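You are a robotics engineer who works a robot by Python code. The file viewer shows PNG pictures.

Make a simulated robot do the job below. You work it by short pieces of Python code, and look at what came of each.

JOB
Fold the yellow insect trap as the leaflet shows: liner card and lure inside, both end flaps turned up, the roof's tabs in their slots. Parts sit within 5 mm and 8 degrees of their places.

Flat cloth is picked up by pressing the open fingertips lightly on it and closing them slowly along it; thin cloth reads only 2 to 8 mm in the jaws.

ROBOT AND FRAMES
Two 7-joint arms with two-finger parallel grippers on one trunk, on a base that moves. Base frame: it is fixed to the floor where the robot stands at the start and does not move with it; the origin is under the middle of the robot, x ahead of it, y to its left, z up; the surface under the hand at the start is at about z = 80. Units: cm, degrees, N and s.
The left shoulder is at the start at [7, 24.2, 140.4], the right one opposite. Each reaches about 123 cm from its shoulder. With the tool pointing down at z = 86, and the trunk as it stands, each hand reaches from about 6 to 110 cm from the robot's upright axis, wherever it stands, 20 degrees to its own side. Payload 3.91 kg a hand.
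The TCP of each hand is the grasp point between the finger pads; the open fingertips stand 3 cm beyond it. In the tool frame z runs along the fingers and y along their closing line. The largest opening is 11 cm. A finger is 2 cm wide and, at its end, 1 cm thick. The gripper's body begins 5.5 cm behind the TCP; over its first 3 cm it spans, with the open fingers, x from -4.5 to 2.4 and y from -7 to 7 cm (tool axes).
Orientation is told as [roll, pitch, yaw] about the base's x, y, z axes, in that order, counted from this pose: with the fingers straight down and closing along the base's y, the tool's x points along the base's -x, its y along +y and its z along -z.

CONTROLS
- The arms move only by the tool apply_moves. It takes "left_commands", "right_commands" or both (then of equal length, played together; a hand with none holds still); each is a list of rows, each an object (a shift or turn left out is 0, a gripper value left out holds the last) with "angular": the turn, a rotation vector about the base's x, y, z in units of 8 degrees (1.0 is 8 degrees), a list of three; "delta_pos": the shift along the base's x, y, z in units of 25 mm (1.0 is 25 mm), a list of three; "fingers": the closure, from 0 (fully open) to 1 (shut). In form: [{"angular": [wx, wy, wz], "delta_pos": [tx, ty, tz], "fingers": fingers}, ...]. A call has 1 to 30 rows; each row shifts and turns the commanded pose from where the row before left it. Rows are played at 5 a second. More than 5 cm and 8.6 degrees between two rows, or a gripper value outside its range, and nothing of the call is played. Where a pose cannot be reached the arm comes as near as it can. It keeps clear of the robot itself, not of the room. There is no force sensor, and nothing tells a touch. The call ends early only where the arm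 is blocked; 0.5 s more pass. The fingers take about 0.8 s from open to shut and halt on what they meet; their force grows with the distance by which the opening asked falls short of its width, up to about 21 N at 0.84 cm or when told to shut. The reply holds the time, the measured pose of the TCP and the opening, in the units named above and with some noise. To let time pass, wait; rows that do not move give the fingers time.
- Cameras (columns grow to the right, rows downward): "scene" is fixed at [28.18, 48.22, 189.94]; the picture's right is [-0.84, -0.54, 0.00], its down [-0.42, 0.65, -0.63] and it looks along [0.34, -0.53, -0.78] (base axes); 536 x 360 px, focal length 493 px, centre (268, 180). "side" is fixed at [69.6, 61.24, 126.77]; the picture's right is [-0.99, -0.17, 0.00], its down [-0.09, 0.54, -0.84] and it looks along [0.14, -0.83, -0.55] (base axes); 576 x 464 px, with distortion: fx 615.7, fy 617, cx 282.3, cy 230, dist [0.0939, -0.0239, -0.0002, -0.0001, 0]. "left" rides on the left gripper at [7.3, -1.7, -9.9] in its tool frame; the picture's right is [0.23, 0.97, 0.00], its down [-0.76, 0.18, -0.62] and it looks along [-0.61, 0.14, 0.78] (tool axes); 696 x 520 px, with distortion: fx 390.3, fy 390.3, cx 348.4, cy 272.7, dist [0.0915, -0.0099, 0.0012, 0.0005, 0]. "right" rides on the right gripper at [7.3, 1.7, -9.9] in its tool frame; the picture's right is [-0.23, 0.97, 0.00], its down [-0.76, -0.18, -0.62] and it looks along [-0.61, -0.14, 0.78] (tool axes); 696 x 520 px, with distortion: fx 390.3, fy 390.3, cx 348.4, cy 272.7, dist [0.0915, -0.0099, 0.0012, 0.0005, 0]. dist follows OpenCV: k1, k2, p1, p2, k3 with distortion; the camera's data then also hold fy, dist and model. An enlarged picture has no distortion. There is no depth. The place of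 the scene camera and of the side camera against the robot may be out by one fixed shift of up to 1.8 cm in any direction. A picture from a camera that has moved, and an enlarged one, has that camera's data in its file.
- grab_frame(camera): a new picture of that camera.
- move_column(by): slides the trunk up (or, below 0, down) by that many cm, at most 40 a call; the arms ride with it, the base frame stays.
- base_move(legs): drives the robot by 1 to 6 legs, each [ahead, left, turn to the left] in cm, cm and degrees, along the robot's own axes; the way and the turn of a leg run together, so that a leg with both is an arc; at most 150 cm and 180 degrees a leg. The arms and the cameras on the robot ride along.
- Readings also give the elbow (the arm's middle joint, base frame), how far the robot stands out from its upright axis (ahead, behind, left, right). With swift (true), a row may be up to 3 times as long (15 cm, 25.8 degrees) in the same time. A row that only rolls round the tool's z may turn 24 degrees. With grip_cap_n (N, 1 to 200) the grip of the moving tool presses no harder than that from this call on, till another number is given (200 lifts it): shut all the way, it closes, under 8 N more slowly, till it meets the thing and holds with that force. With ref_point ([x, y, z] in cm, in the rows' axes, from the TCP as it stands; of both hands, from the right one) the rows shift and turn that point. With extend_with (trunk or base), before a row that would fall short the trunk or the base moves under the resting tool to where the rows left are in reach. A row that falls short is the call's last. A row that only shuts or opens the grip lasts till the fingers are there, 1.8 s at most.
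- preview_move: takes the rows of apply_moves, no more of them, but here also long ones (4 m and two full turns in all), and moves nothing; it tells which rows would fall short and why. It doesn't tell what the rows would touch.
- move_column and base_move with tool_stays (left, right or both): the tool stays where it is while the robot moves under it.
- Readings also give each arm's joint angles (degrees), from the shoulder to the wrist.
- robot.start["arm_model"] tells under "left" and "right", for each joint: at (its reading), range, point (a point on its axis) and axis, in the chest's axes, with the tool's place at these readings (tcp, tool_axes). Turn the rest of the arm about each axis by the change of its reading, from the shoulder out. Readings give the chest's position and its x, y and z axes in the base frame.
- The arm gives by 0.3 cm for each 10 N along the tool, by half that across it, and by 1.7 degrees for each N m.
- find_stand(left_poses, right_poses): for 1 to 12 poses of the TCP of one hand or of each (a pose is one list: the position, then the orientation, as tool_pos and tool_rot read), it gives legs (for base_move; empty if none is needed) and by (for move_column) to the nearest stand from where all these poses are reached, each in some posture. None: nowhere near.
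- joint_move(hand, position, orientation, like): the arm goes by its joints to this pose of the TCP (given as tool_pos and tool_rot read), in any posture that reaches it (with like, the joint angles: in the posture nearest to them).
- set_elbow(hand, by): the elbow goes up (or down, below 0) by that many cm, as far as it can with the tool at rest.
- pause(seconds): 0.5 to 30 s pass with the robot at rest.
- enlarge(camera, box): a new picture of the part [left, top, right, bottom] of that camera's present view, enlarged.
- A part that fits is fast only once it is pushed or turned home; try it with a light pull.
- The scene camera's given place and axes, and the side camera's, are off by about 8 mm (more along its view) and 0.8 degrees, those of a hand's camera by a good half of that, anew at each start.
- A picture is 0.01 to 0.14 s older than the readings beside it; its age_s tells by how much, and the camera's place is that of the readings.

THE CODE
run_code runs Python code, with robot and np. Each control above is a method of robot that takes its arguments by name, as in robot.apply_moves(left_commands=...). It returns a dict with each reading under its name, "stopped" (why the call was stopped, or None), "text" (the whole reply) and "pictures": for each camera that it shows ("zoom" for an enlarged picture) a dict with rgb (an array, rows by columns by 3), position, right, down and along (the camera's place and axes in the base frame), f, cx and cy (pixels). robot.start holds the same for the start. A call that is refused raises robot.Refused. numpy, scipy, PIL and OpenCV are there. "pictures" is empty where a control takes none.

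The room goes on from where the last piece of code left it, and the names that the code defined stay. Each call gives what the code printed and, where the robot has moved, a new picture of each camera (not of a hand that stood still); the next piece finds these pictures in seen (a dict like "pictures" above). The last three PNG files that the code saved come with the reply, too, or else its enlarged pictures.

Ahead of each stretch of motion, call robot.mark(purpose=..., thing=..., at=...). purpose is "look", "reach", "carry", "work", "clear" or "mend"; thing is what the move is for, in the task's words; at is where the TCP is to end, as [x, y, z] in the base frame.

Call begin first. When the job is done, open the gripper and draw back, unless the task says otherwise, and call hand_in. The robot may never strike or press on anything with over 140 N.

Request:
begin()

```text
The code runs in /workdir/runs/start0.
t: 0.0
left_tool_pos: [88.72, 18.49, 105.52]
left_tool_rot: [0.1, 0.1, 0.0]
left_width: 11.0
left_joint angles: [72.6, 35.7, -79.4, 84.1, 75.6, -88.5, 47.3]
left_elbow: [50.96, 52.93, 127.2]
right_tool_pos: [54.5, -50.16, 106.78]
right_tool_rot: [0.2, 0.0, 0.1]
right_width: 11.01
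right_joint angles: [-36.3, 142.6, -13.1, 125.0, 110.1, -21.0, 33.9]
right_elbow: [35.1, -57.83, 172.27]
trunk travel left (down, up): [-84.9, 9.1]
robot x, y, heading: [-0.43, -0.01, 0.0]
stands out: [94.5, 27.0, 61.8, 67.1]
chest position: [1.44, -0.13, 140.38]
chest axes: [[1.0, 0.0, -0.0096], [0.0, 1.0, 0.0013], [0.0096, -0.0013, 1.0]]
at 0 s; pictures: scene, right, left, side
```

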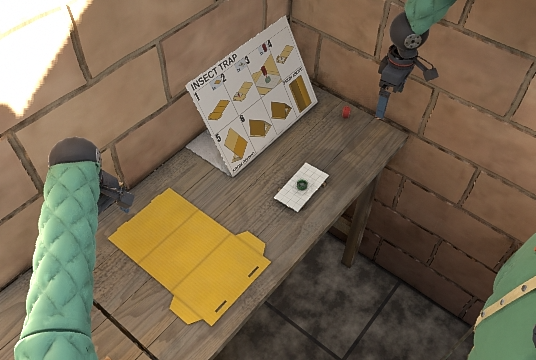

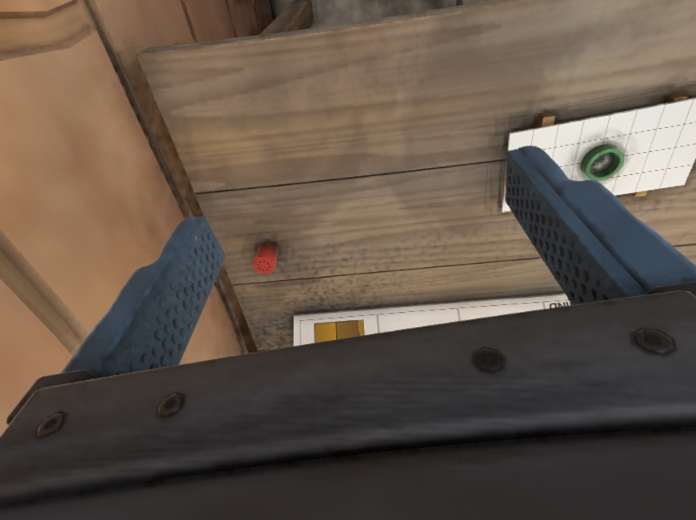

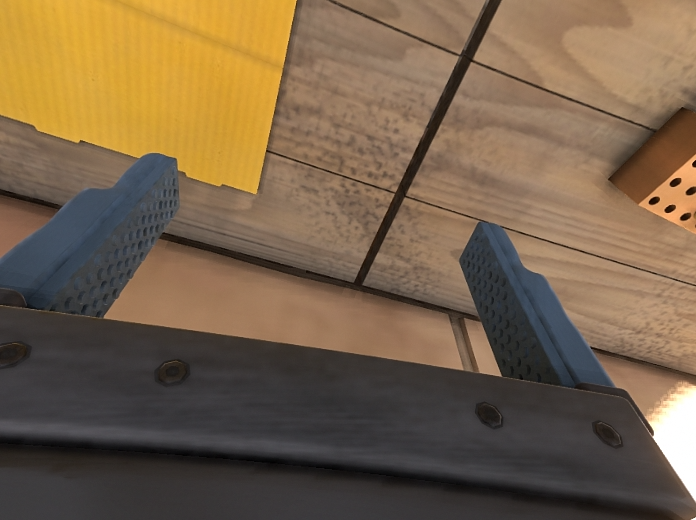

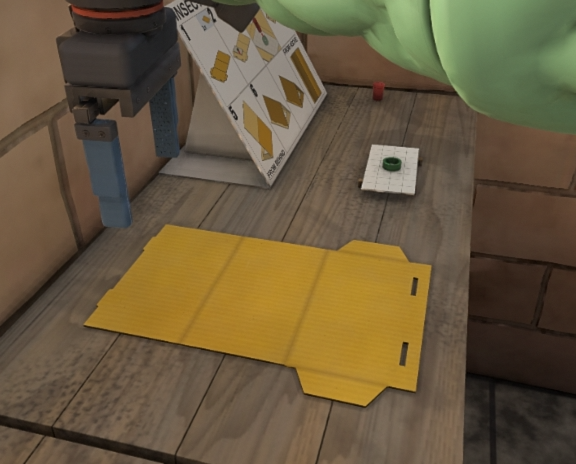

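```python
from PIL import Image
import os
def sv(p,name):
    Image.fromarray(np.asarray(p['rgb']).astype(np.uint8)).save(name)
r=robot.enlarge(camera='scene',box=[180,10,330,180]); print(r['text']); sv(r['pictures']['zoom'],'a.png')
r=robot.enlarge(camera='side',box=[160,0,340,190]); sv(r['pictures']['zoom'],'b.png')
r=robot.enlarge(camera='side',box=[70,200,450,420]); sv(r['pictures']['zoom'],'c.png')
print(robot.start.keys()); print(robot.start['arm_model'])
```

```text
2.12 times; it has an f, cx and cy of its own
dict_keys(['stopped', 'text', 't', 'left_tool_pos', 'left_tool_rot', 'left_width', 'left_joint angles', 'left_elbow', 'right_tool_pos', 'right_tool_rot', 'right_width', 'right_joint angles', 'right_elbow', 'trunk travel left (down, up)', 'robot x, y, heading', 'stands out', 'chest position', 'chest axes', 'pictures', 'arm_model'])
{'left': {'at': [72.59, 35.72, -79.39, 84.14, 75.63, -88.46, 47.31], 'range': [[-66.0, 170.0], [-23.0, 147.0], [-147.0, 147.0], [2.0, 144.0], [-164.0, 164.0], [-115.0, 115.0], [-172.0, 172.0]], 'point': [[5.65, 15.76, 0.11], [5.65, 24.43, 0.1], [18.26, 33.89, -3.73], [49.91, 53.02, -12.63], [63.39, 43.75, -13.73], [86.43, 18.82, -14.18], [86.53, 18.81, -19.68]], 'axis': [[0.0, -1.0, 0.0013], [0.29, 0.0012, 0.957], [-0.777, -0.5835, 0.2362], [-0.1822, -0.1507, -0.9716], [-0.6787, 0.7343, 0.0134], [-0.7344, -0.6786, -0.0125], [-0.0183, 0.0014, 0.9998]], 'slides': [False, False, False, False, False, False, False], 'tcp': [86.78, 18.8, -33.18], 'tool_axes': [[-0.9998, -0.0008, -0.0183], [-0.0007, 1.0, -0.0014], [0.0183, -0.0014, -0.9998]]}, 'right': {'at': [-36.35, 142.58, -13.12, 124.97, 110.09, -21.02, 33.88], 'range': [[-66.0, 170.0], [-23.0, 147.0], [-147.0, 147.0], [2.0, 144.0], [-164.0, 164.0], [-115.0, 115.0], [-172.0, 172.0]],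 'point': [[5.65, -15.41, 0.15], [5.65, -24.07, 0.16], [13.18, -33.92, 10.62], [33.4, -57.57, 32.51], [41.36, -56.61, 18.2], [52.05, -49.85, -13.3], [52.15, -49.85, -18.8]], 'axis': [[0.0, -1.0, 0.0013], [-0.8111, 0.0007, 0.5849], [0.4645, -0.6069, 0.6449], [0.5303, 0.7739, 0.3463], [0.315, 0.1993, -0.9279], [0.5571, -0.8304, 0.0107], [0.0185, -0.0005, -0.9998]], 'slides': [False, False, False, False, False, False, False], 'tcp': [52.4, -49.86, -32.3], 'tool_axes': [[-0.9998, 0.0003, -0.0185], [0.0003, 1.0, -0.0005], [0.0185, -0.0005, -0.9998]]}}
at 0 s; pictures: a.png, b.png, c.png
```

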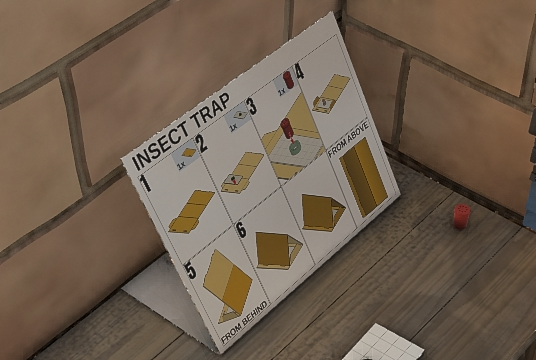

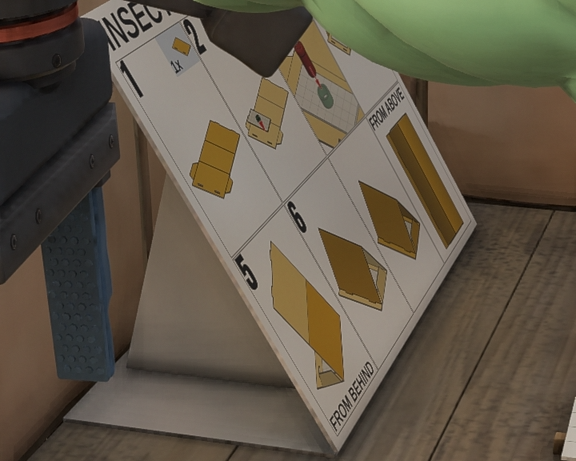

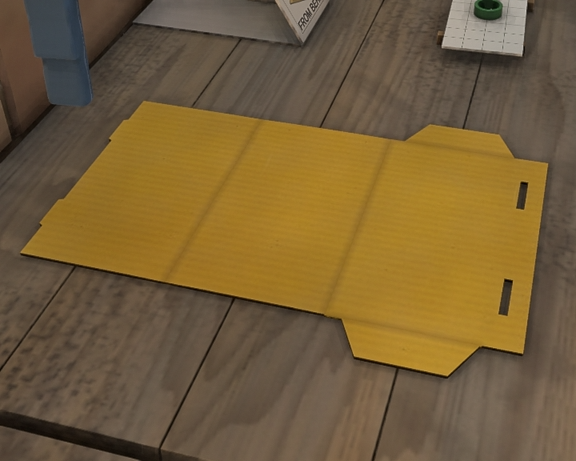

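```python
def big(p,name,s=2):
    im=Image.fromarray(np.asarray(p['rgb']).astype(np.uint8)); im=im.resize((int(im.width*s),int(im.height*s)),Image.LANCZOS); im.save(name)
def zoom(cam,box,name,s=1.6):
    r=robot.enlarge(camera=cam,box=box); p=r['pictures']['zoom']; big(p,name,s); return p
zoom('scene',[190,60,270,120],'a.png',2)
zoom('scene',[240,35,320,95],'b.png',2)
zoom('scene',[210,90,300,160],'c.png',2)
```

```text
at 0 s; pictures: a.png, b.png, c.png
```

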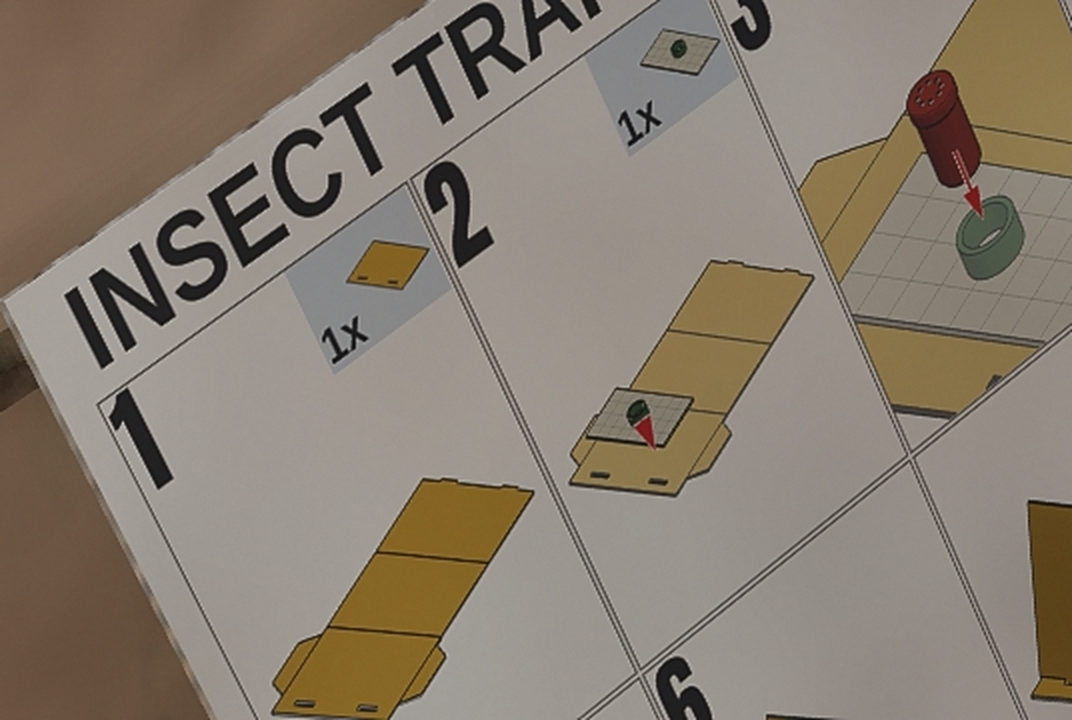

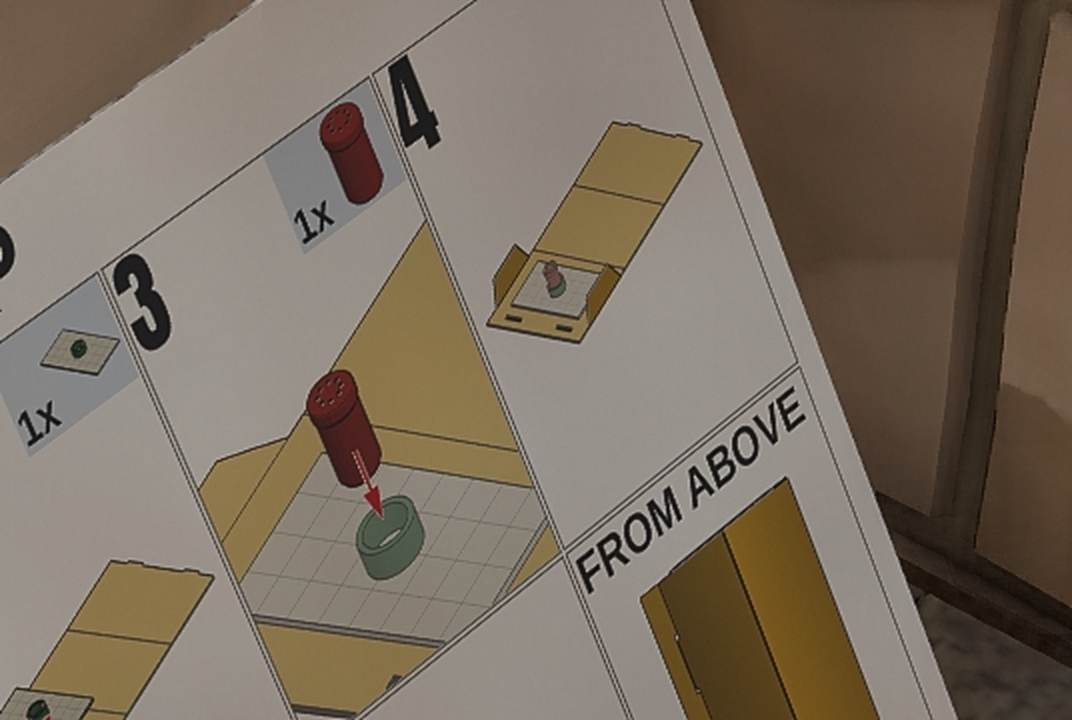

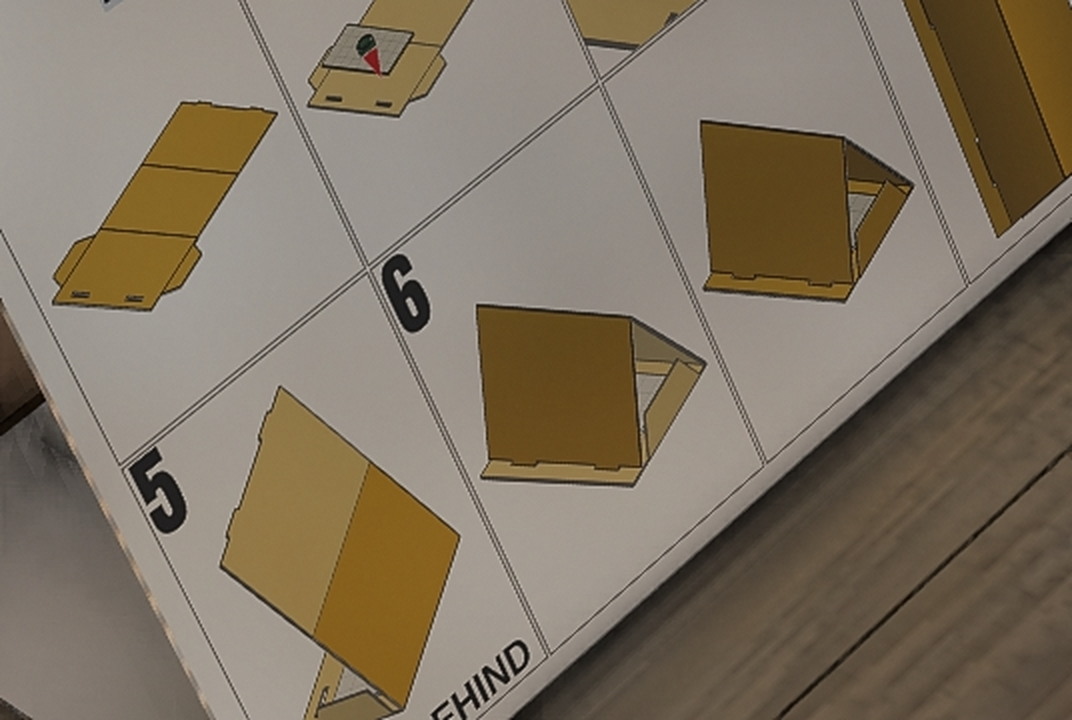

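```python
Z={}
Z['s_card']=zoom('scene',[262,150,342,220],'a.png',2)
Z['d_card']=zoom('side',[345,130,440,205],'b.png',2)
Z['r_card']=zoom('right',[490,70,696,230],'c.png',1.6)
for k,p in Z.items(): print(k,{a:(b if a!='rgb' else b.shape) for a,b in p.items()})
for k,p in robot.start['pictures'].items(): print(k,{a:(b if a!='rgb' else b.shape) for a,b in p.items()})
```

```text
s_card {'position': array([ 28.18,  48.22, 189.94]), 'right': array([-0.8412, -0.5407,  0.    ]), 'down': array([-0.4201,  0.6536, -0.6296]), 'along': array([ 0.3404, -0.5296, -0.7769]), 'f': 2537.7, 'cx': 93.1, 'cy': 154.3, 'age_s': 0.043, 'rgb': (360, 536, 3)}
d_card {'position': array([ 69.6 ,  61.24, 126.77]), 'right': array([-0.9859, -0.1673,  0.    ]), 'down': array([-0.0914,  0.5388, -0.8375]), 'along': array([ 0.1401, -0.8257, -0.5465]), 'f': 3761.8, 'cx': -381.8, 'cy': 609.7, 'age_s': 0.043, 'rgb': (461, 576, 3)}
r_card {'position': array([ 47.07, -48.5 , 116.6 ]), 'right': array([0.227 , 0.9739, 0.0036]), 'down': array([ 0.7617, -0.1799,  0.6225]), 'along': array([ 0.6069, -0.1385, -0.7826]), 'f': 1293.8, 'cx': -422.3, 'cy': 651.5, 'age_s': 0.031, 'rgb': (517, 696, 3)}
scene {'position': array([ 28.18,  48.22, 189.94]), 'right': array([-0.8412, -0.5407,  0.    ]), 'down': array([-0.4201,  0.6536, -0.6296]), 'along': array([ 0.3404, -0.5296, -0.7769]), 'f': 493.4, 'cx': 268.0, 'cy': 180.0, 'age_s': 0.043, 'rgb': (360, 536, 3)}
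right {'position': array([ 47.07, -48.5 , 116.6 ]), 'right': array([0.227 , 0.9739, 0.0036]), 'down': array([ 0.7617, -0.1799,  0.6225]), 'along': array([ 0.6069, -0.1385, -0.7826]), 'f': 390.3, 'cx': 348.4, 'cy': 272.7, 'fy': 390.3, 'dist': array([ 0.0915, -0.0099,  0.0012,  0.0005,  0.    ]), 'model': 'radial', 'age_s': 0.031, 'rgb': (520, 696, 3)}
left {'position': array([ 81.62,  16.88, 115.48]), 'right': array([-0.2281,  0.9737,  0.0013]), 'down': array([0.7618, 0.1776, 0.6229]), 'along': array([ 0.6063,  0.1432, -0.7823]), 'f': 390.3, 'cx': 348.4, 'cy': 272.7, 'fy': 390.3, 'dist': array([ 0.0915, -0.0099,  0.0012,  0.0005,  0.    ]), 'model': 'radial', 'age_s': 0.022, 'rgb': (520, 696, 3)}
side {'position': array([ 69.6 ,  61.24, 126.77]), 'right': array([-0.9859, -0.1673,  0.    ]), 'down': array([-0.0914,  0.5388, -0.8375]), 'along': array([ 0.1401, -0.8257, -0.5465]), 'f': 615.7, 'cx': 282.3, 'cy': 230.0, 'fy': 617.0, 'dist': array([ 0.0939, -0.0239, -0.0002, -0.0001,  0.    ]), 'model': 'radial', 'age_s': 0.043, 'rgb': (464, 576, 3)}
at 0 s; pictures: a.png, b.png, c.png
```

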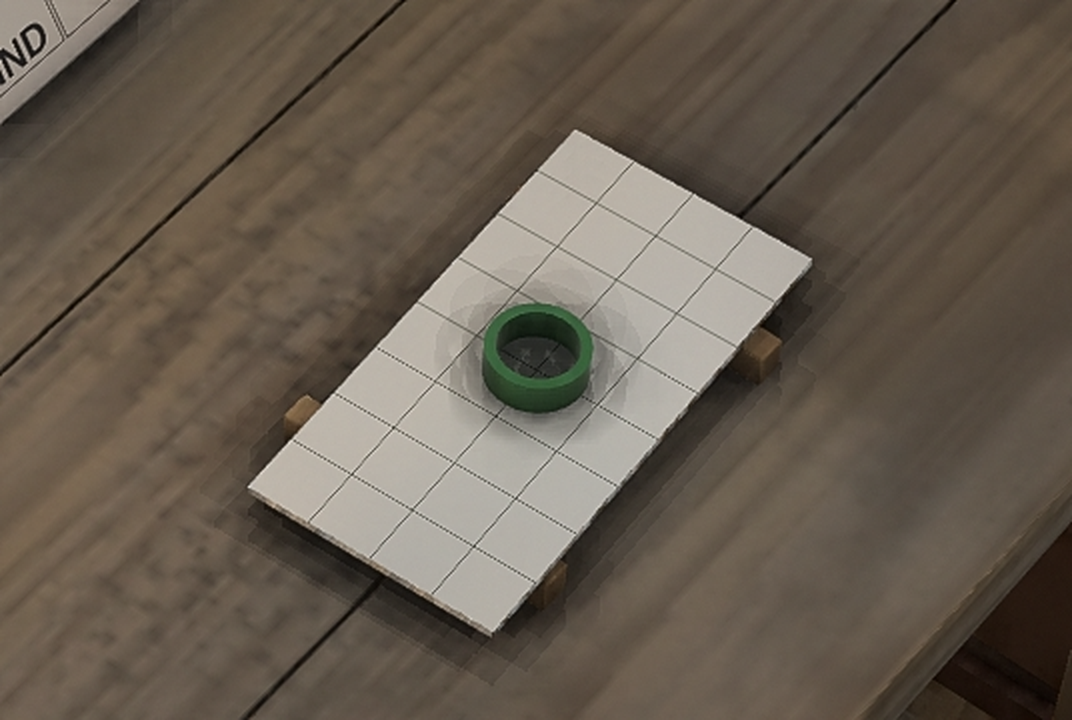

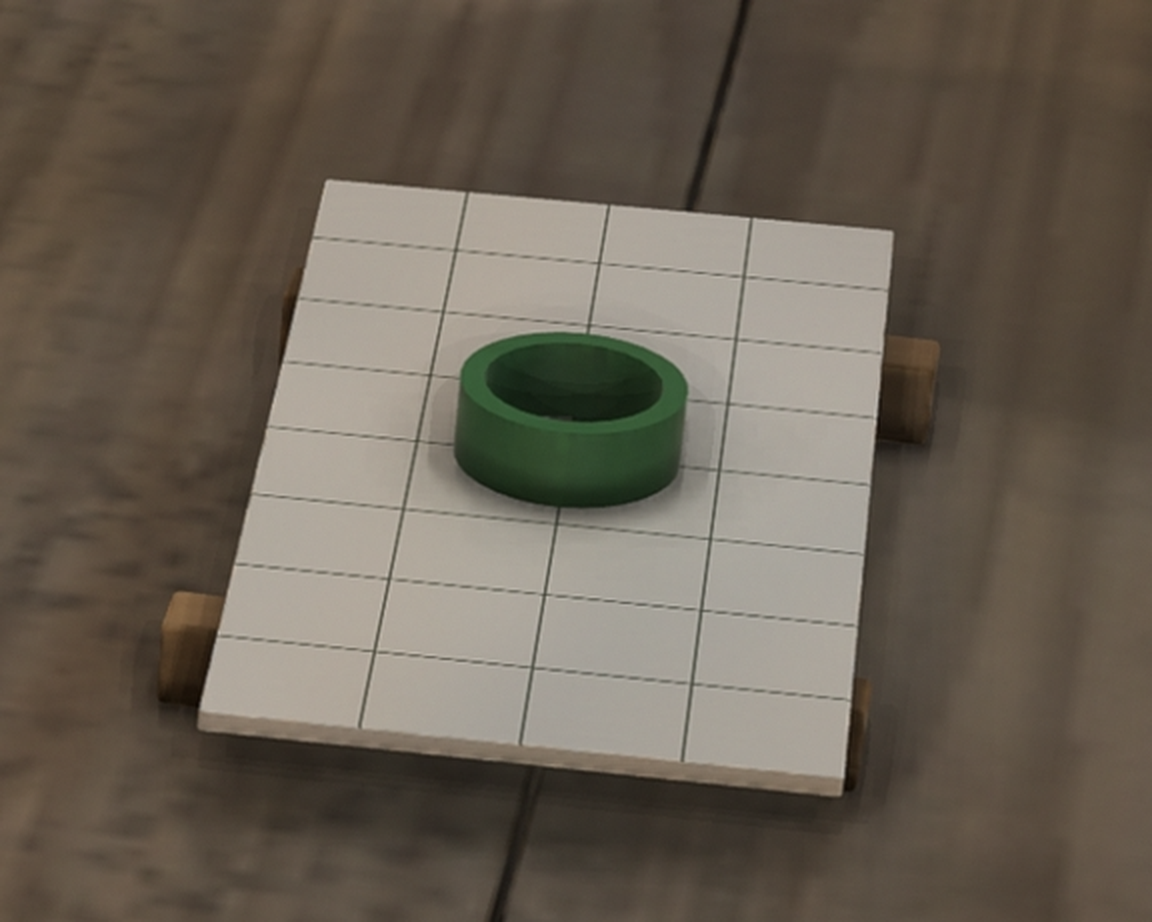

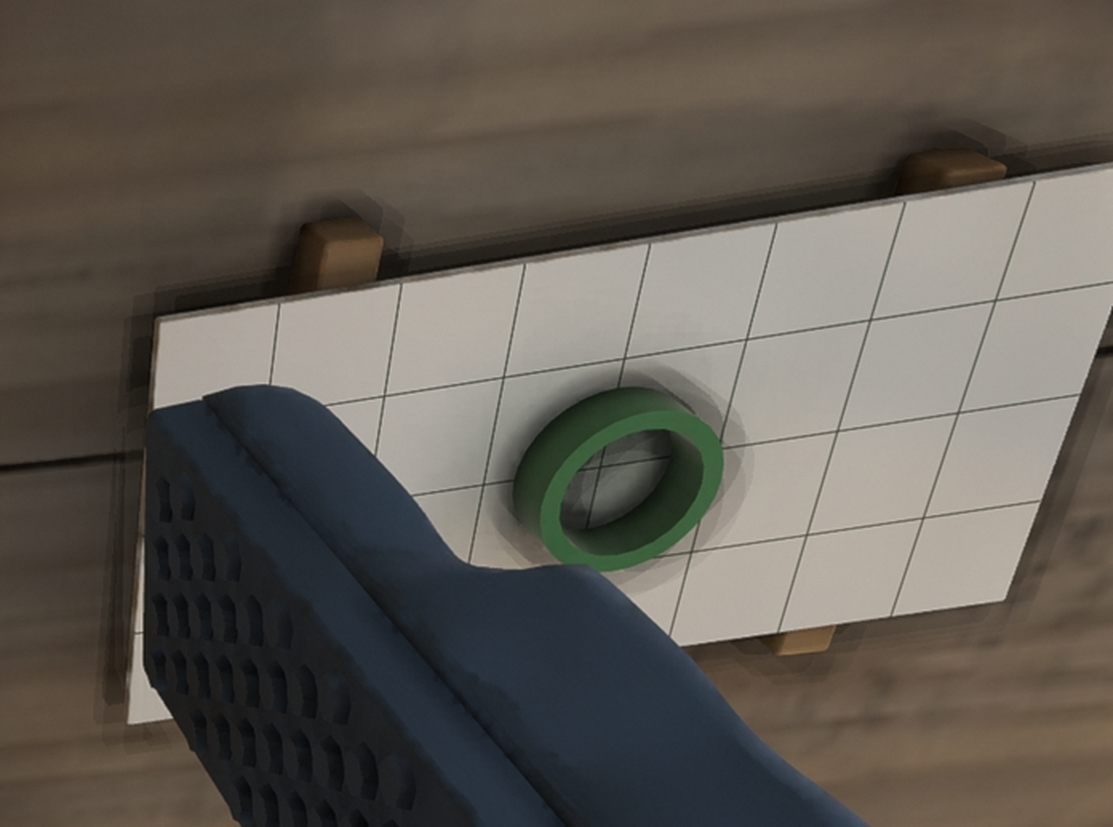

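```python
Z['s_bl']=zoom('scene',[100,180,280,335],'a.png',2.4)
Z['d_bl1']=zoom('side',[270,225,445,415],'b.png',2)
Z['d_bl2']=zoom('side',[75,210,255,355],'c.png',2)
import cv2
def ray(p,u,v):
    if 'dist' in p:
        K=np.array([[p['f'],0,p['cx']],[0,p.get('fy',p['f']),p['cy']],[0,0,1]])
        x,y=cv2.undistortPoints(np.array([[[u,v]]],float),K,np.array(p['dist'],float))[0,0]
    else: x,y=(u-p['cx'])/p['f'],(v-p['cy'])/p['f']
    d=x*np.array(p['right'])+y*np.array(p['down'])+np.array(p['along'])
    return np.array(p['position'],float),d/np.linalg.norm(d)
def onz(p,u,v,z):
    o,d=ray(p,u,v); return o+d*(z-o[2])/d[2]
def proj(p,X):
    X=np.atleast_2d(np.array(X,float))-np.array(p['position'])
    c=np.stack([X@np.array(p['right']),X@np.array(p['down']),X@np.array(p['along'])],1)
    x,y=c[:,0]/c[:,2],c[:,1]/c[:,2]
    if 'dist' in p:
        k1,k2,p1,p2,k3=p['dist']; r2=x*x+y*y; f=1+k1*r2+k2*r2**2+k3*r2**3
        x,y=x*f+2*p1*x*y+p2*(r2+2*x*x), y*f+p1*(r2+2*y*y)+2*p2*x*y
    return np.stack([p['f']*x+p['cx'],p.get('fy',p['f'])*y+p['cy']],1)
def tri(rs):
    A=np.zeros((3,3));b=np.zeros(3)
    for o,d in rs:
        M=np.eye(3)-np.outer(d,d);A+=M;b+=M@o
    X=np.linalg.solve(A,b)
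    return X,[round(float(np.linalg.norm(np.cross(X-o,d))),2) for o,d in rs]
def R_(p,u,v,s): return ray(p,(u+.5)/s-.5,(v+.5)/s-.5)
np.set_printoptions(precision=2,suppress=True,linewidth=150)
cs=[(248,488),(491,633),(812,261),(576,130)]
cd=[(199,711),(843,777),(893,231),(326,180)]
cr={2:(157,318),3:(128,723),0:(1004,600)}
for i in range(4):
    rs=[R_(Z['s_card'],*cs[i],2),R_(Z['d_card'],*cd[i],2)]
    print(i,tri(rs))
    if i in cr: print('   ',tri(rs+[R_(Z['r_card'],*cr[i],1.6)]),tri(rs[1:]+[R_(Z['r_card'],*cr[i],1.6)]))
```

```text
0 (array([ 71.44, -22.07,  80.53]), [0.07, 0.07])
    (array([ 71.41, -21.67,  80.94]), [0.23, 0.14, 0.17]) (array([ 71.55, -21.53,  80.92]), [0.07, 0.07])
1 (array([ 63.49, -21.43,  80.67]), [0.12, 0.12])
2 (array([ 62.56, -37.43,  80.5 ]), [0.21, 0.21])
    (array([ 62.55, -37.19,  80.69]), [0.24, 0.21, 0.05]) (array([ 62.67, -37.16,  80.72]), [0.1, 0.1])
3 (array([ 70.55, -38.14,  80.37]), [0.16, 0.16])
    (array([ 70.51, -37.67,  80.75]), [0.28, 0.17, 0.14]) (array([ 70.67, -37.57,  80.73]), [0.0, 0.0])
at 0 s; pictures: a.png, b.png, c.png
```

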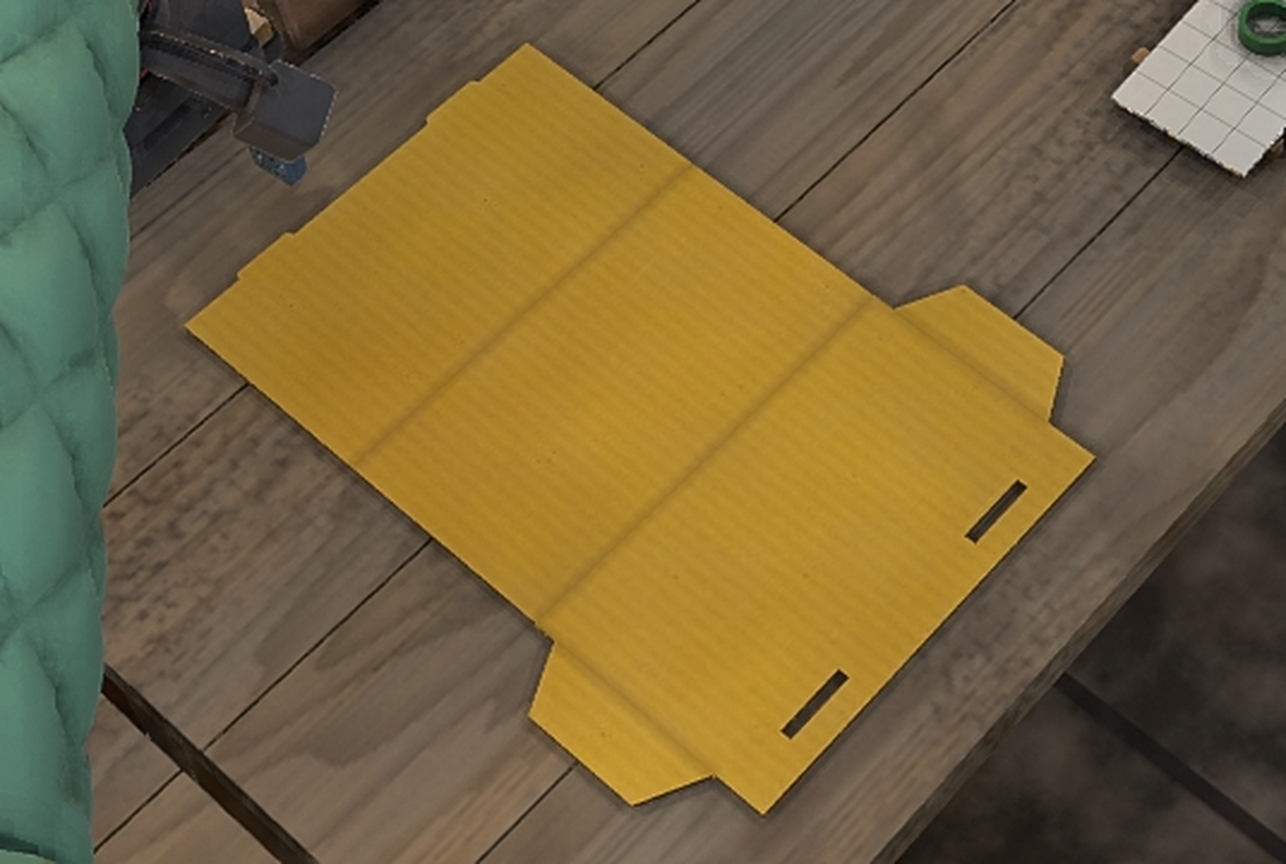

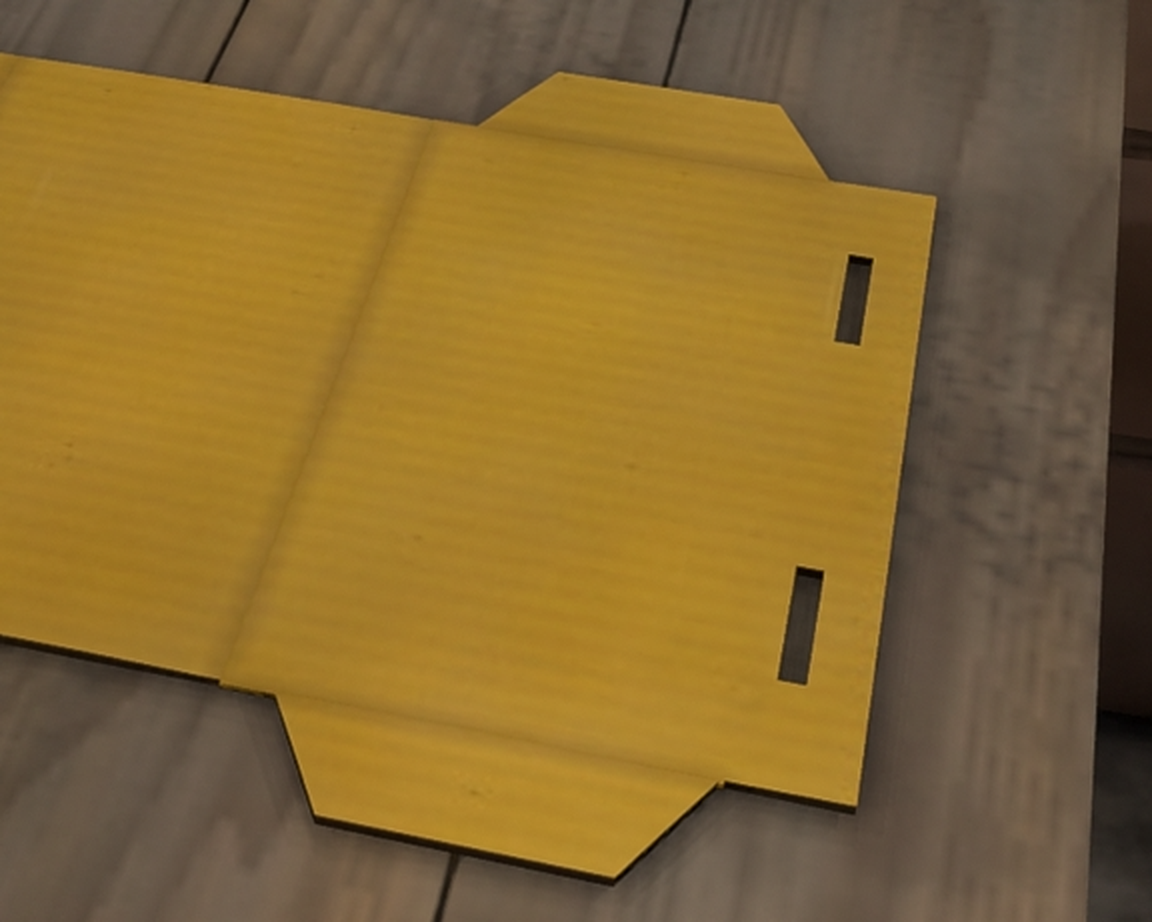

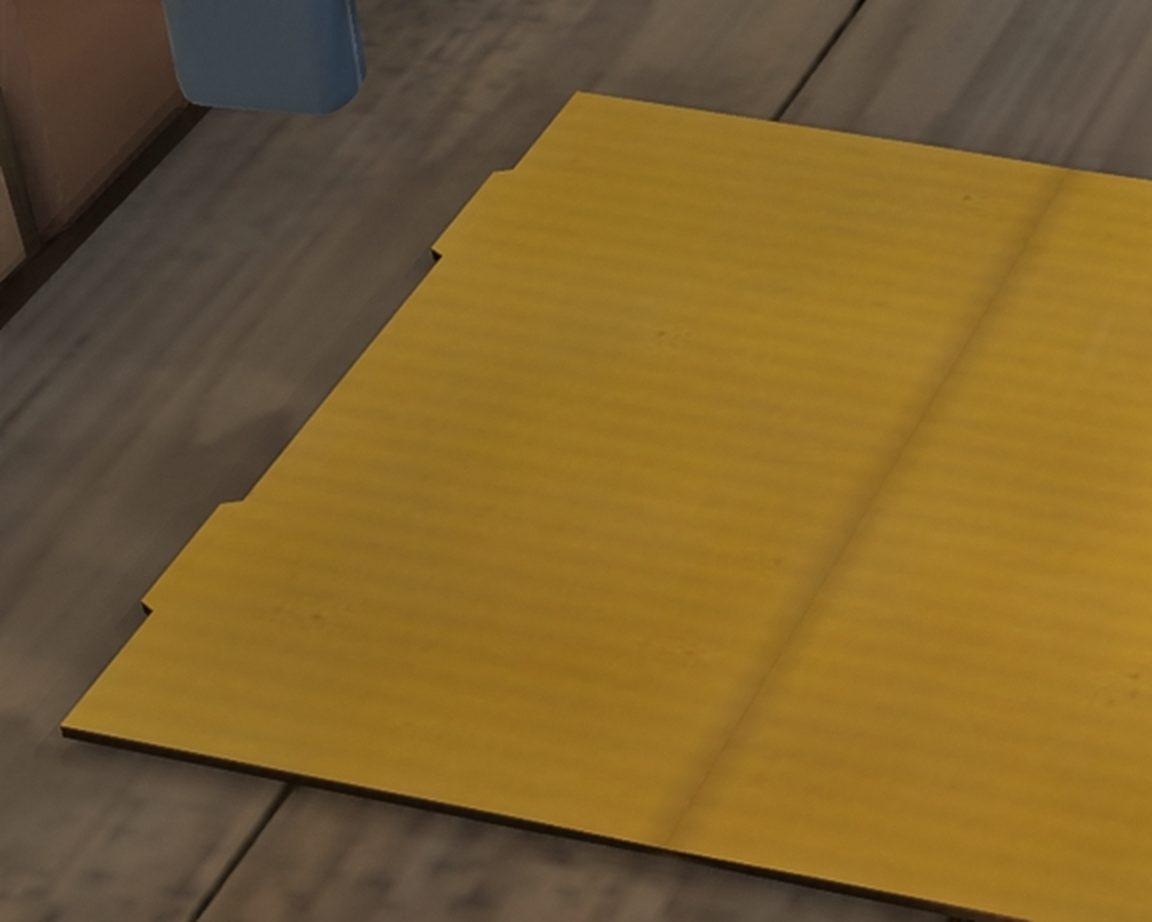

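```python
S=Z['s_bl'];D1=Z['d_bl1'];D2=Z['d_bl2']
pts={ # name:(scene,side,which)
'nearL':((765,813),(857,806),D1),
'nearR':((1096,458),(937,197),D1),
'fLroot_n':((714,774),(719,784),D1),
'fLtip_n':((632,804),(613,877),D1),
'fLtip_f':((529,715),(315,816),D1),
'fLroot_f':((552,640),(276,694),D1),
'h1L':((537,622),(221,680),D1),
'h1R':((872,295),(432,121),D1),
'fRroot_f':((895,308),(479,125),D1),
'fRtip_f':((964,285),(560,72),D1),
'fRtip_n':((1063,356),(779,104),D1),
'fRroot_n':((1051,423),(830,180),D1),
'sL_a':((791,739),(806,685),D1),
'sL_b':((780,730),(778,681),D1),
'sL_c':((838,670),(797,566),D1),
'sL_d':((849,678),(824,570),D1),
'sR_a':((976,543),(860,345),D1),
'sR_b':((965,536),(835,342),D1),
'sR_c':((1017,480),(849,255),D1),
'sR_d':((1028,487),(874,258),D1),
'farL':((185,327),(61,727),D2),
'farR':((527,43),(578,92),D2),
'h2L':((355,468),(667,847),D2),
'h2R':((693,164),(1069,169),D2),
'tL0':((240,280),(153,610),D2),
'tL1':((237,274),(142,601),D2),
'tL2':((286,233),(221,504),D2),
'tL3':((296,233),(243,501),D2),
'tR0':((428,126),(442,256),D2),
'tR1':((425,121),(432,248),D2),
'tR2':((471,82),(495,172),D2),
'tR3':((480,82),(514,170),D2),
}
for k,(a,b,D) in pts.items():
    X,e=tri([R_(S,*a,2.4),R_(D,*b,2)])
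    o,d=R_(D,*b,2); Y=o+d*(79.9-o[2])/d[2]
    print(k,X,e,Y)
Z['l_bl']=zoom('left',[0,0,320,230],'a.png',1.6)
Z['r_lure']=zoom('right',[215,220,315,295],'b.png',1.3)
Z['d_lure']=zoom('side',[345,65,415,120],'c.png',1.3)
```

```text
nearL [63.82 16.84 79.89] [0.07, 0.07] [63.77 16.91 79.9 ]
nearR [61.42 -4.89 79.67] [0.06, 0.06] [61.5  -4.63 79.9 ]
fLroot_n [66.62 16.64 79.84] [0.1, 0.1] [66.55 16.78 79.9 ]
fLtip_n [68.64 19.56 79.96] [0.11, 0.11] [68.56 19.6  79.9 ]
fLtip_f [74.76 18.84 79.85] [0.18, 0.18] [74.61 19.02 79.9 ]
fLroot_f [76.08 15.66 79.93] [0.22, 0.22] [75.89 15.81 79.9 ]
h1L [77.31 15.27 79.71] [0.18, 0.18] [77.11 15.6  79.9 ]
h1R [75.02 -6.55 79.49] [0.09, 0.09] [74.89 -5.88 79.9 ]
fRroot_f [73.71 -6.56 79.48] [0.06, 0.06] [73.62 -5.9  79.9 ]
fRtip_f [71.68 -9.38 79.56] [0.03, 0.03] [71.64 -8.84 79.9 ]
fRtip_n [65.59 -8.59 79.67] [0.02, 0.02] [65.62 -8.27 79.9 ]
fRroot_n [64.17 -5.37 79.55] [0.06, 0.06] [64.26 -4.93 79.9 ]
sL_a [64.85 13.64 79.92] [0.05, 0.05] [64.81 13.66 79.9 ]
sL_b [65.46 13.58 79.91] [0.08, 0.08] [65.4  13.64 79.9 ]
sL_c [65.04 10.   79.91] [0.03, 0.03] [65.02 10.01 79.9 ]
sL_d [64.44 10.04 79.91] [0.02, 0.02] [64.43 10.04 79.9 ]
sR_a [63.53  1.67 79.73] [0.0, 0.0] [63.55  1.89 79.9 ]
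sR_b [64.14  1.65 79.72] [0.0, 0.0] [64.15  1.88 79.9 ]
sR_c [63.76 -1.96 79.72] [0.01, 0.01] [63.79 -1.73 79.9 ]
sR_d [63.13 -1.92 79.73] [0.01, 0.01] [63.16 -1.71 79.9 ]
farL [101.13  12.34  79.19] [0.32, 0.32] [100.29  13.25  79.9 ]
farR [98.74 -9.63 79.11] [0.22, 0.22] [98.   -8.27 79.9 ]
h2L [89.23 13.76 79.44] [0.23, 0.23] [88.81 14.37 79.9 ]
h2R [86.98 -8.15 79.24] [0.11, 0.11] [86.63 -7.09 79.9 ]
tL0 [100.83   8.98  79.17] [0.3, 0.3] [100.     9.96  79.9 ]
tL1 [101.12   8.83  79.24] [0.32, 0.32] [100.3    9.76  79.9 ]
tL2 [100.84   5.79  79.19] [0.31, 0.31] [100.     6.82  79.9 ]
tL3 [100.53   5.47  79.05] [0.3, 0.3] [99.62  6.66 79.9 ]
tR0 [99.44 -2.84 79.2 ] [0.22, 0.22] [98.75 -1.73 79.9 ]
tR1 [99.69 -2.95 79.31] [0.23, 0.23] [99.05 -1.97 79.9 ]
tR2 [99.45 -6.13 79.17] [0.23, 0.23] [98.73 -4.92 79.9 ]
tR3 [99.14 -6.43 79.07] [0.23, 0.23] [98.35 -5.06 79.9 ]
at 0 s; pictures: a.png, b.png, c.png
```

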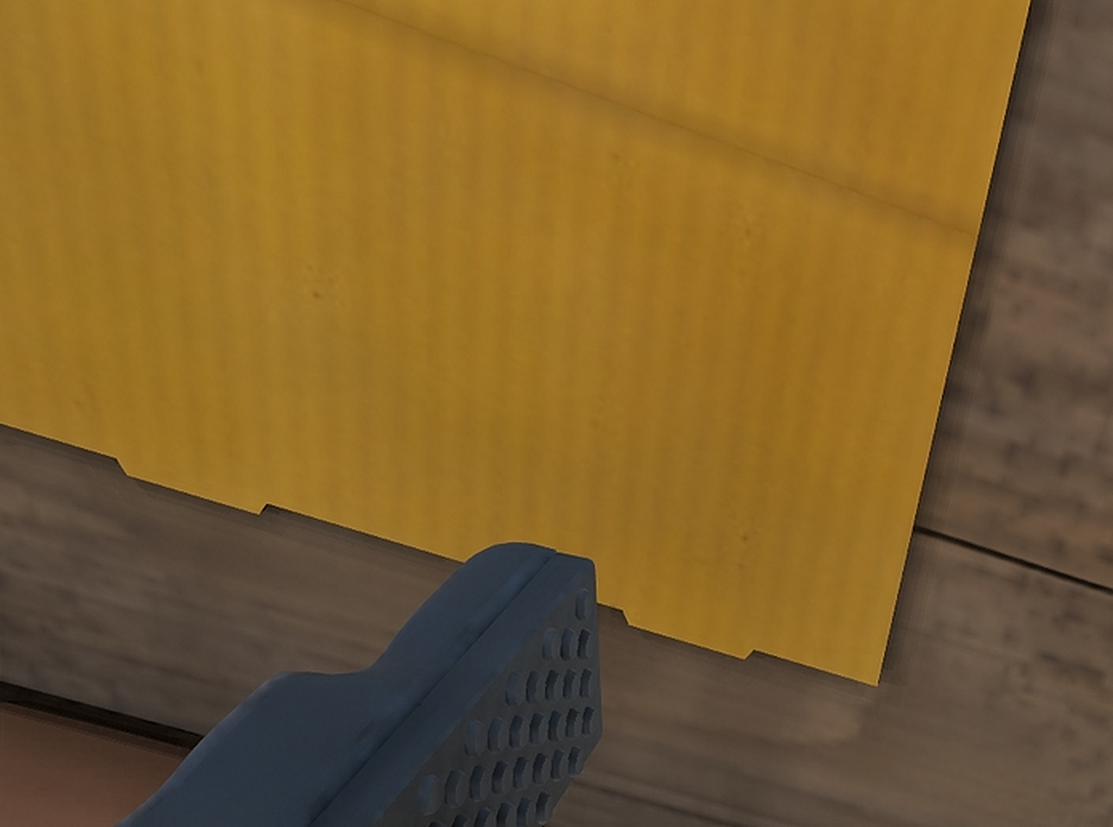

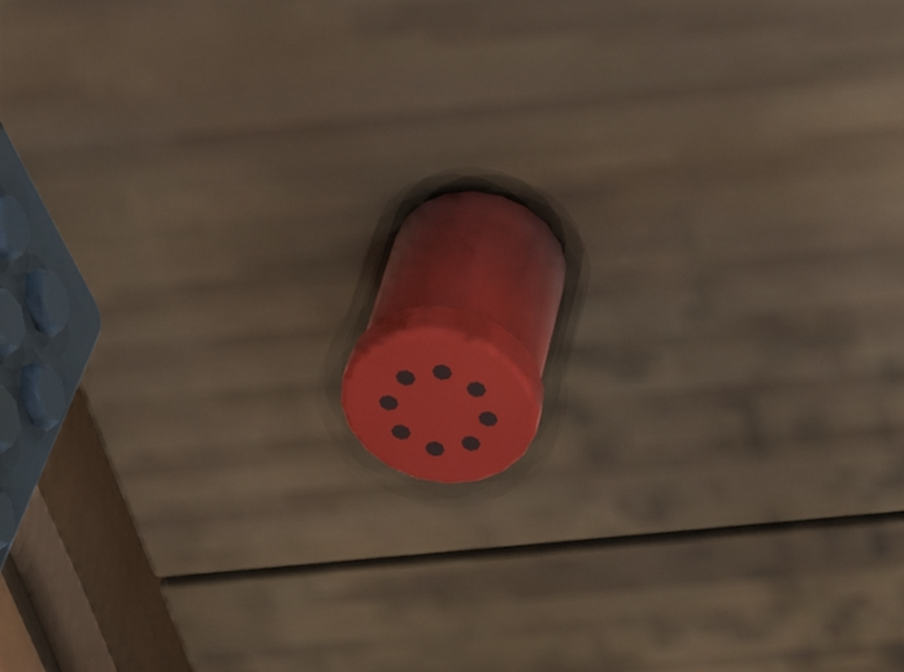

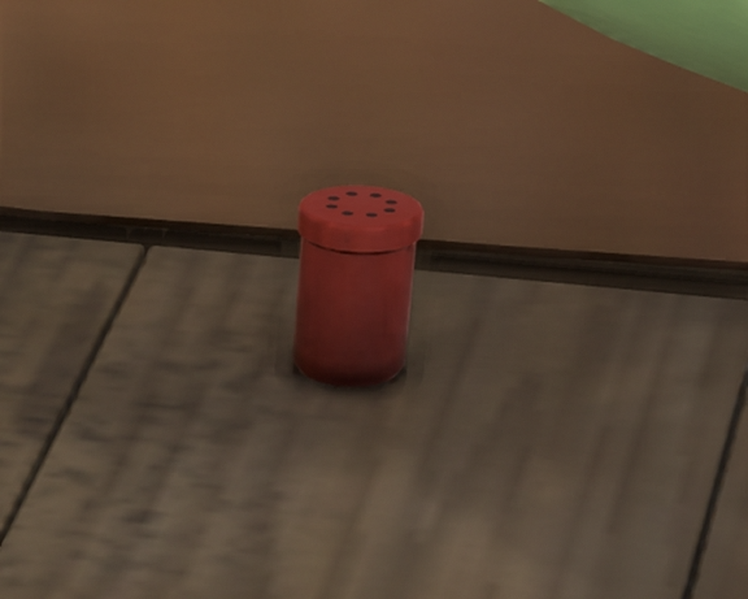

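```python
Z['lf3']=zoom('scene',[245,58,290,100],'a.png',2.6)
Z['lf4']=zoom('scene',[268,38,308,70],'b.png',2.6)
Z['flap']=zoom('side',[280,350,400,415],'c.png',2)
```

```text
at 0 s; pictures: a.png, b.png, c.png
```

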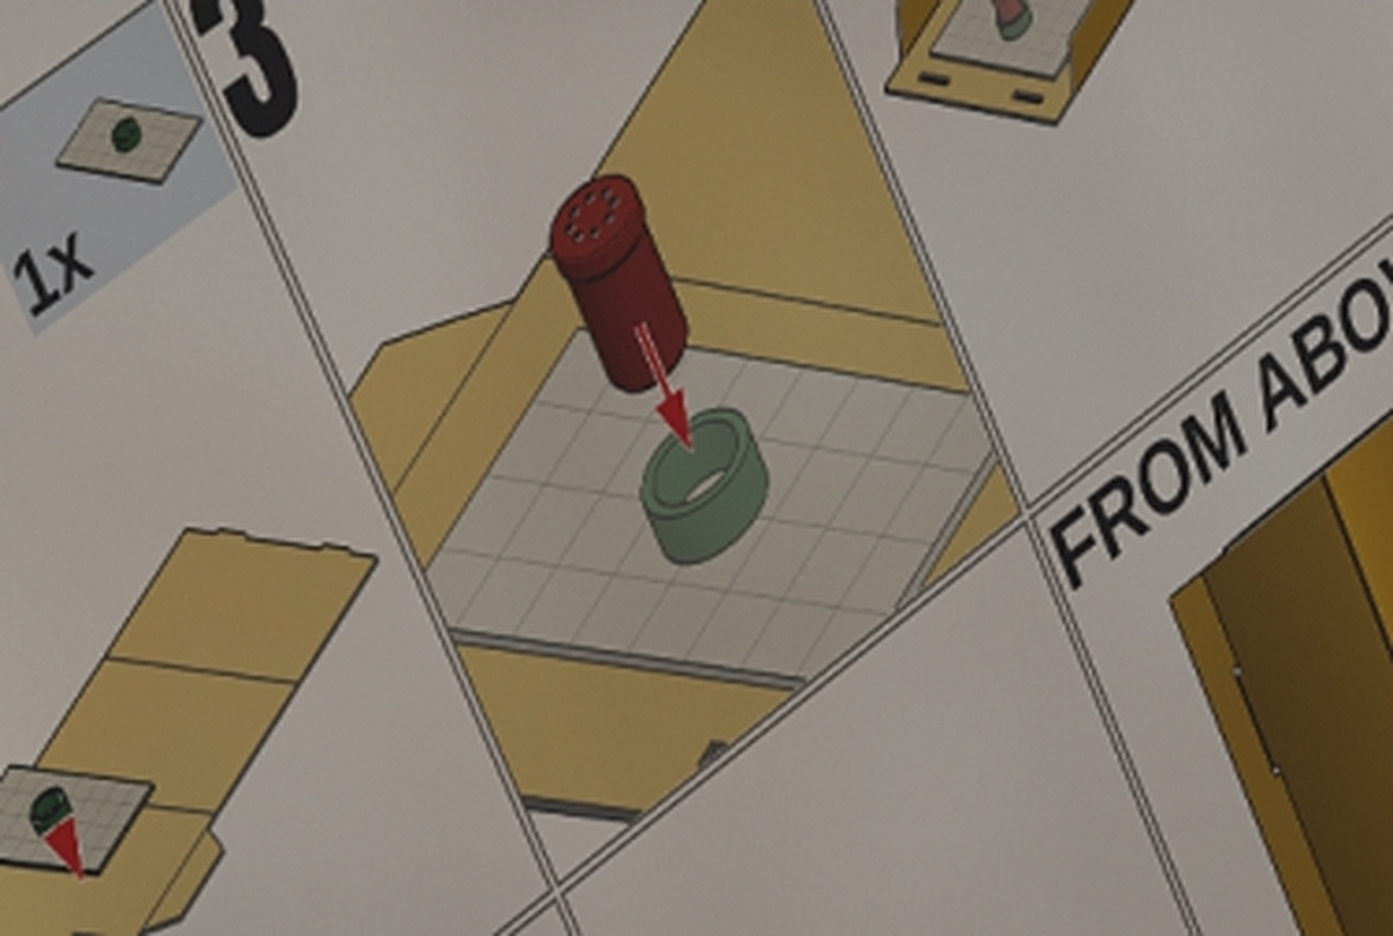

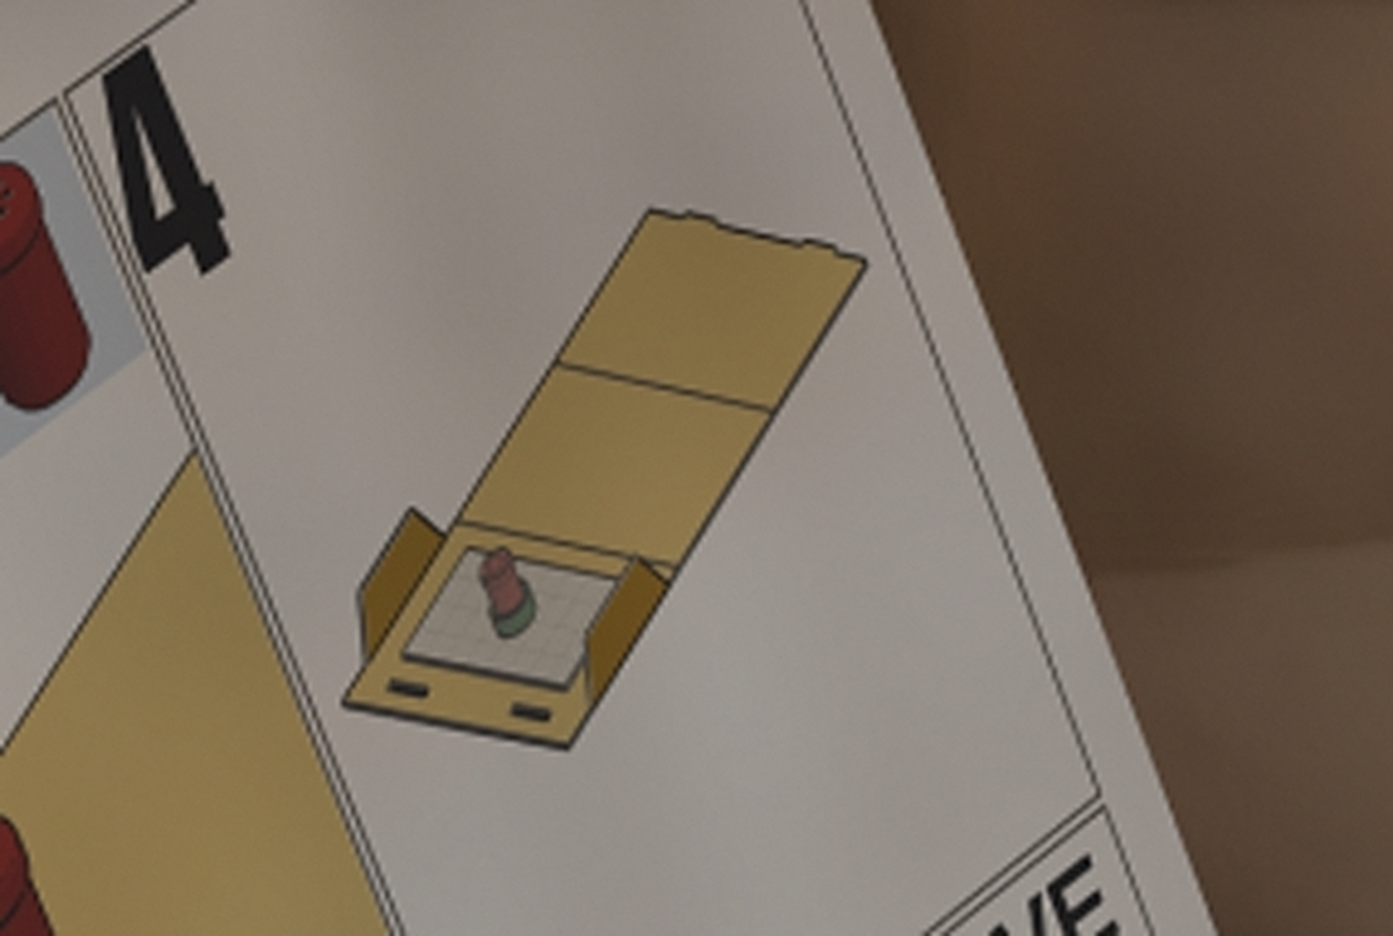

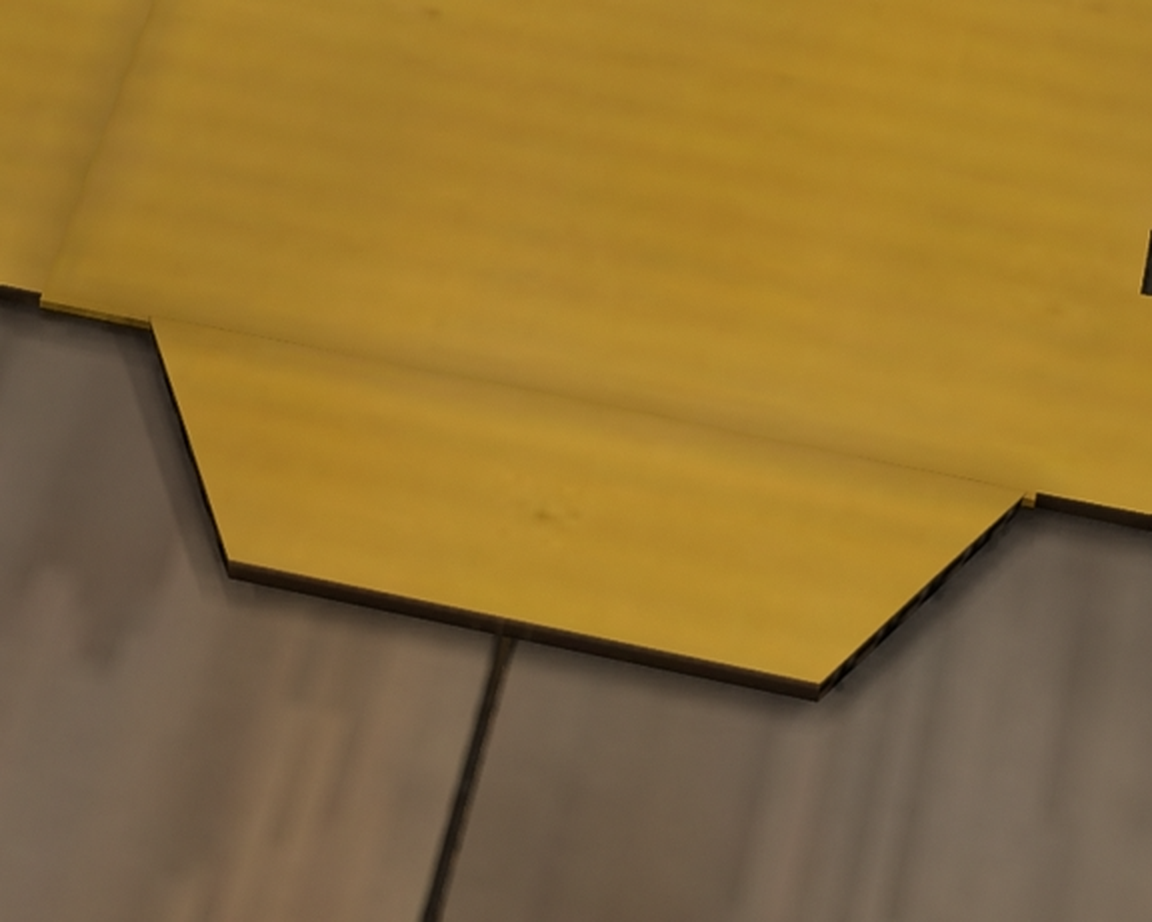

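```python
Z['d_fing']=zoom('side',[80,110,200,240],'a.png',2)
Z['l_f1']=zoom('left',[110,130,230,250],'b.png',1.5)
Z['l_f2']=zoom('left',[430,200,550,320],'c.png',1.5)
```

```text
at 0 s; pictures: a.png, b.png, c.png
```

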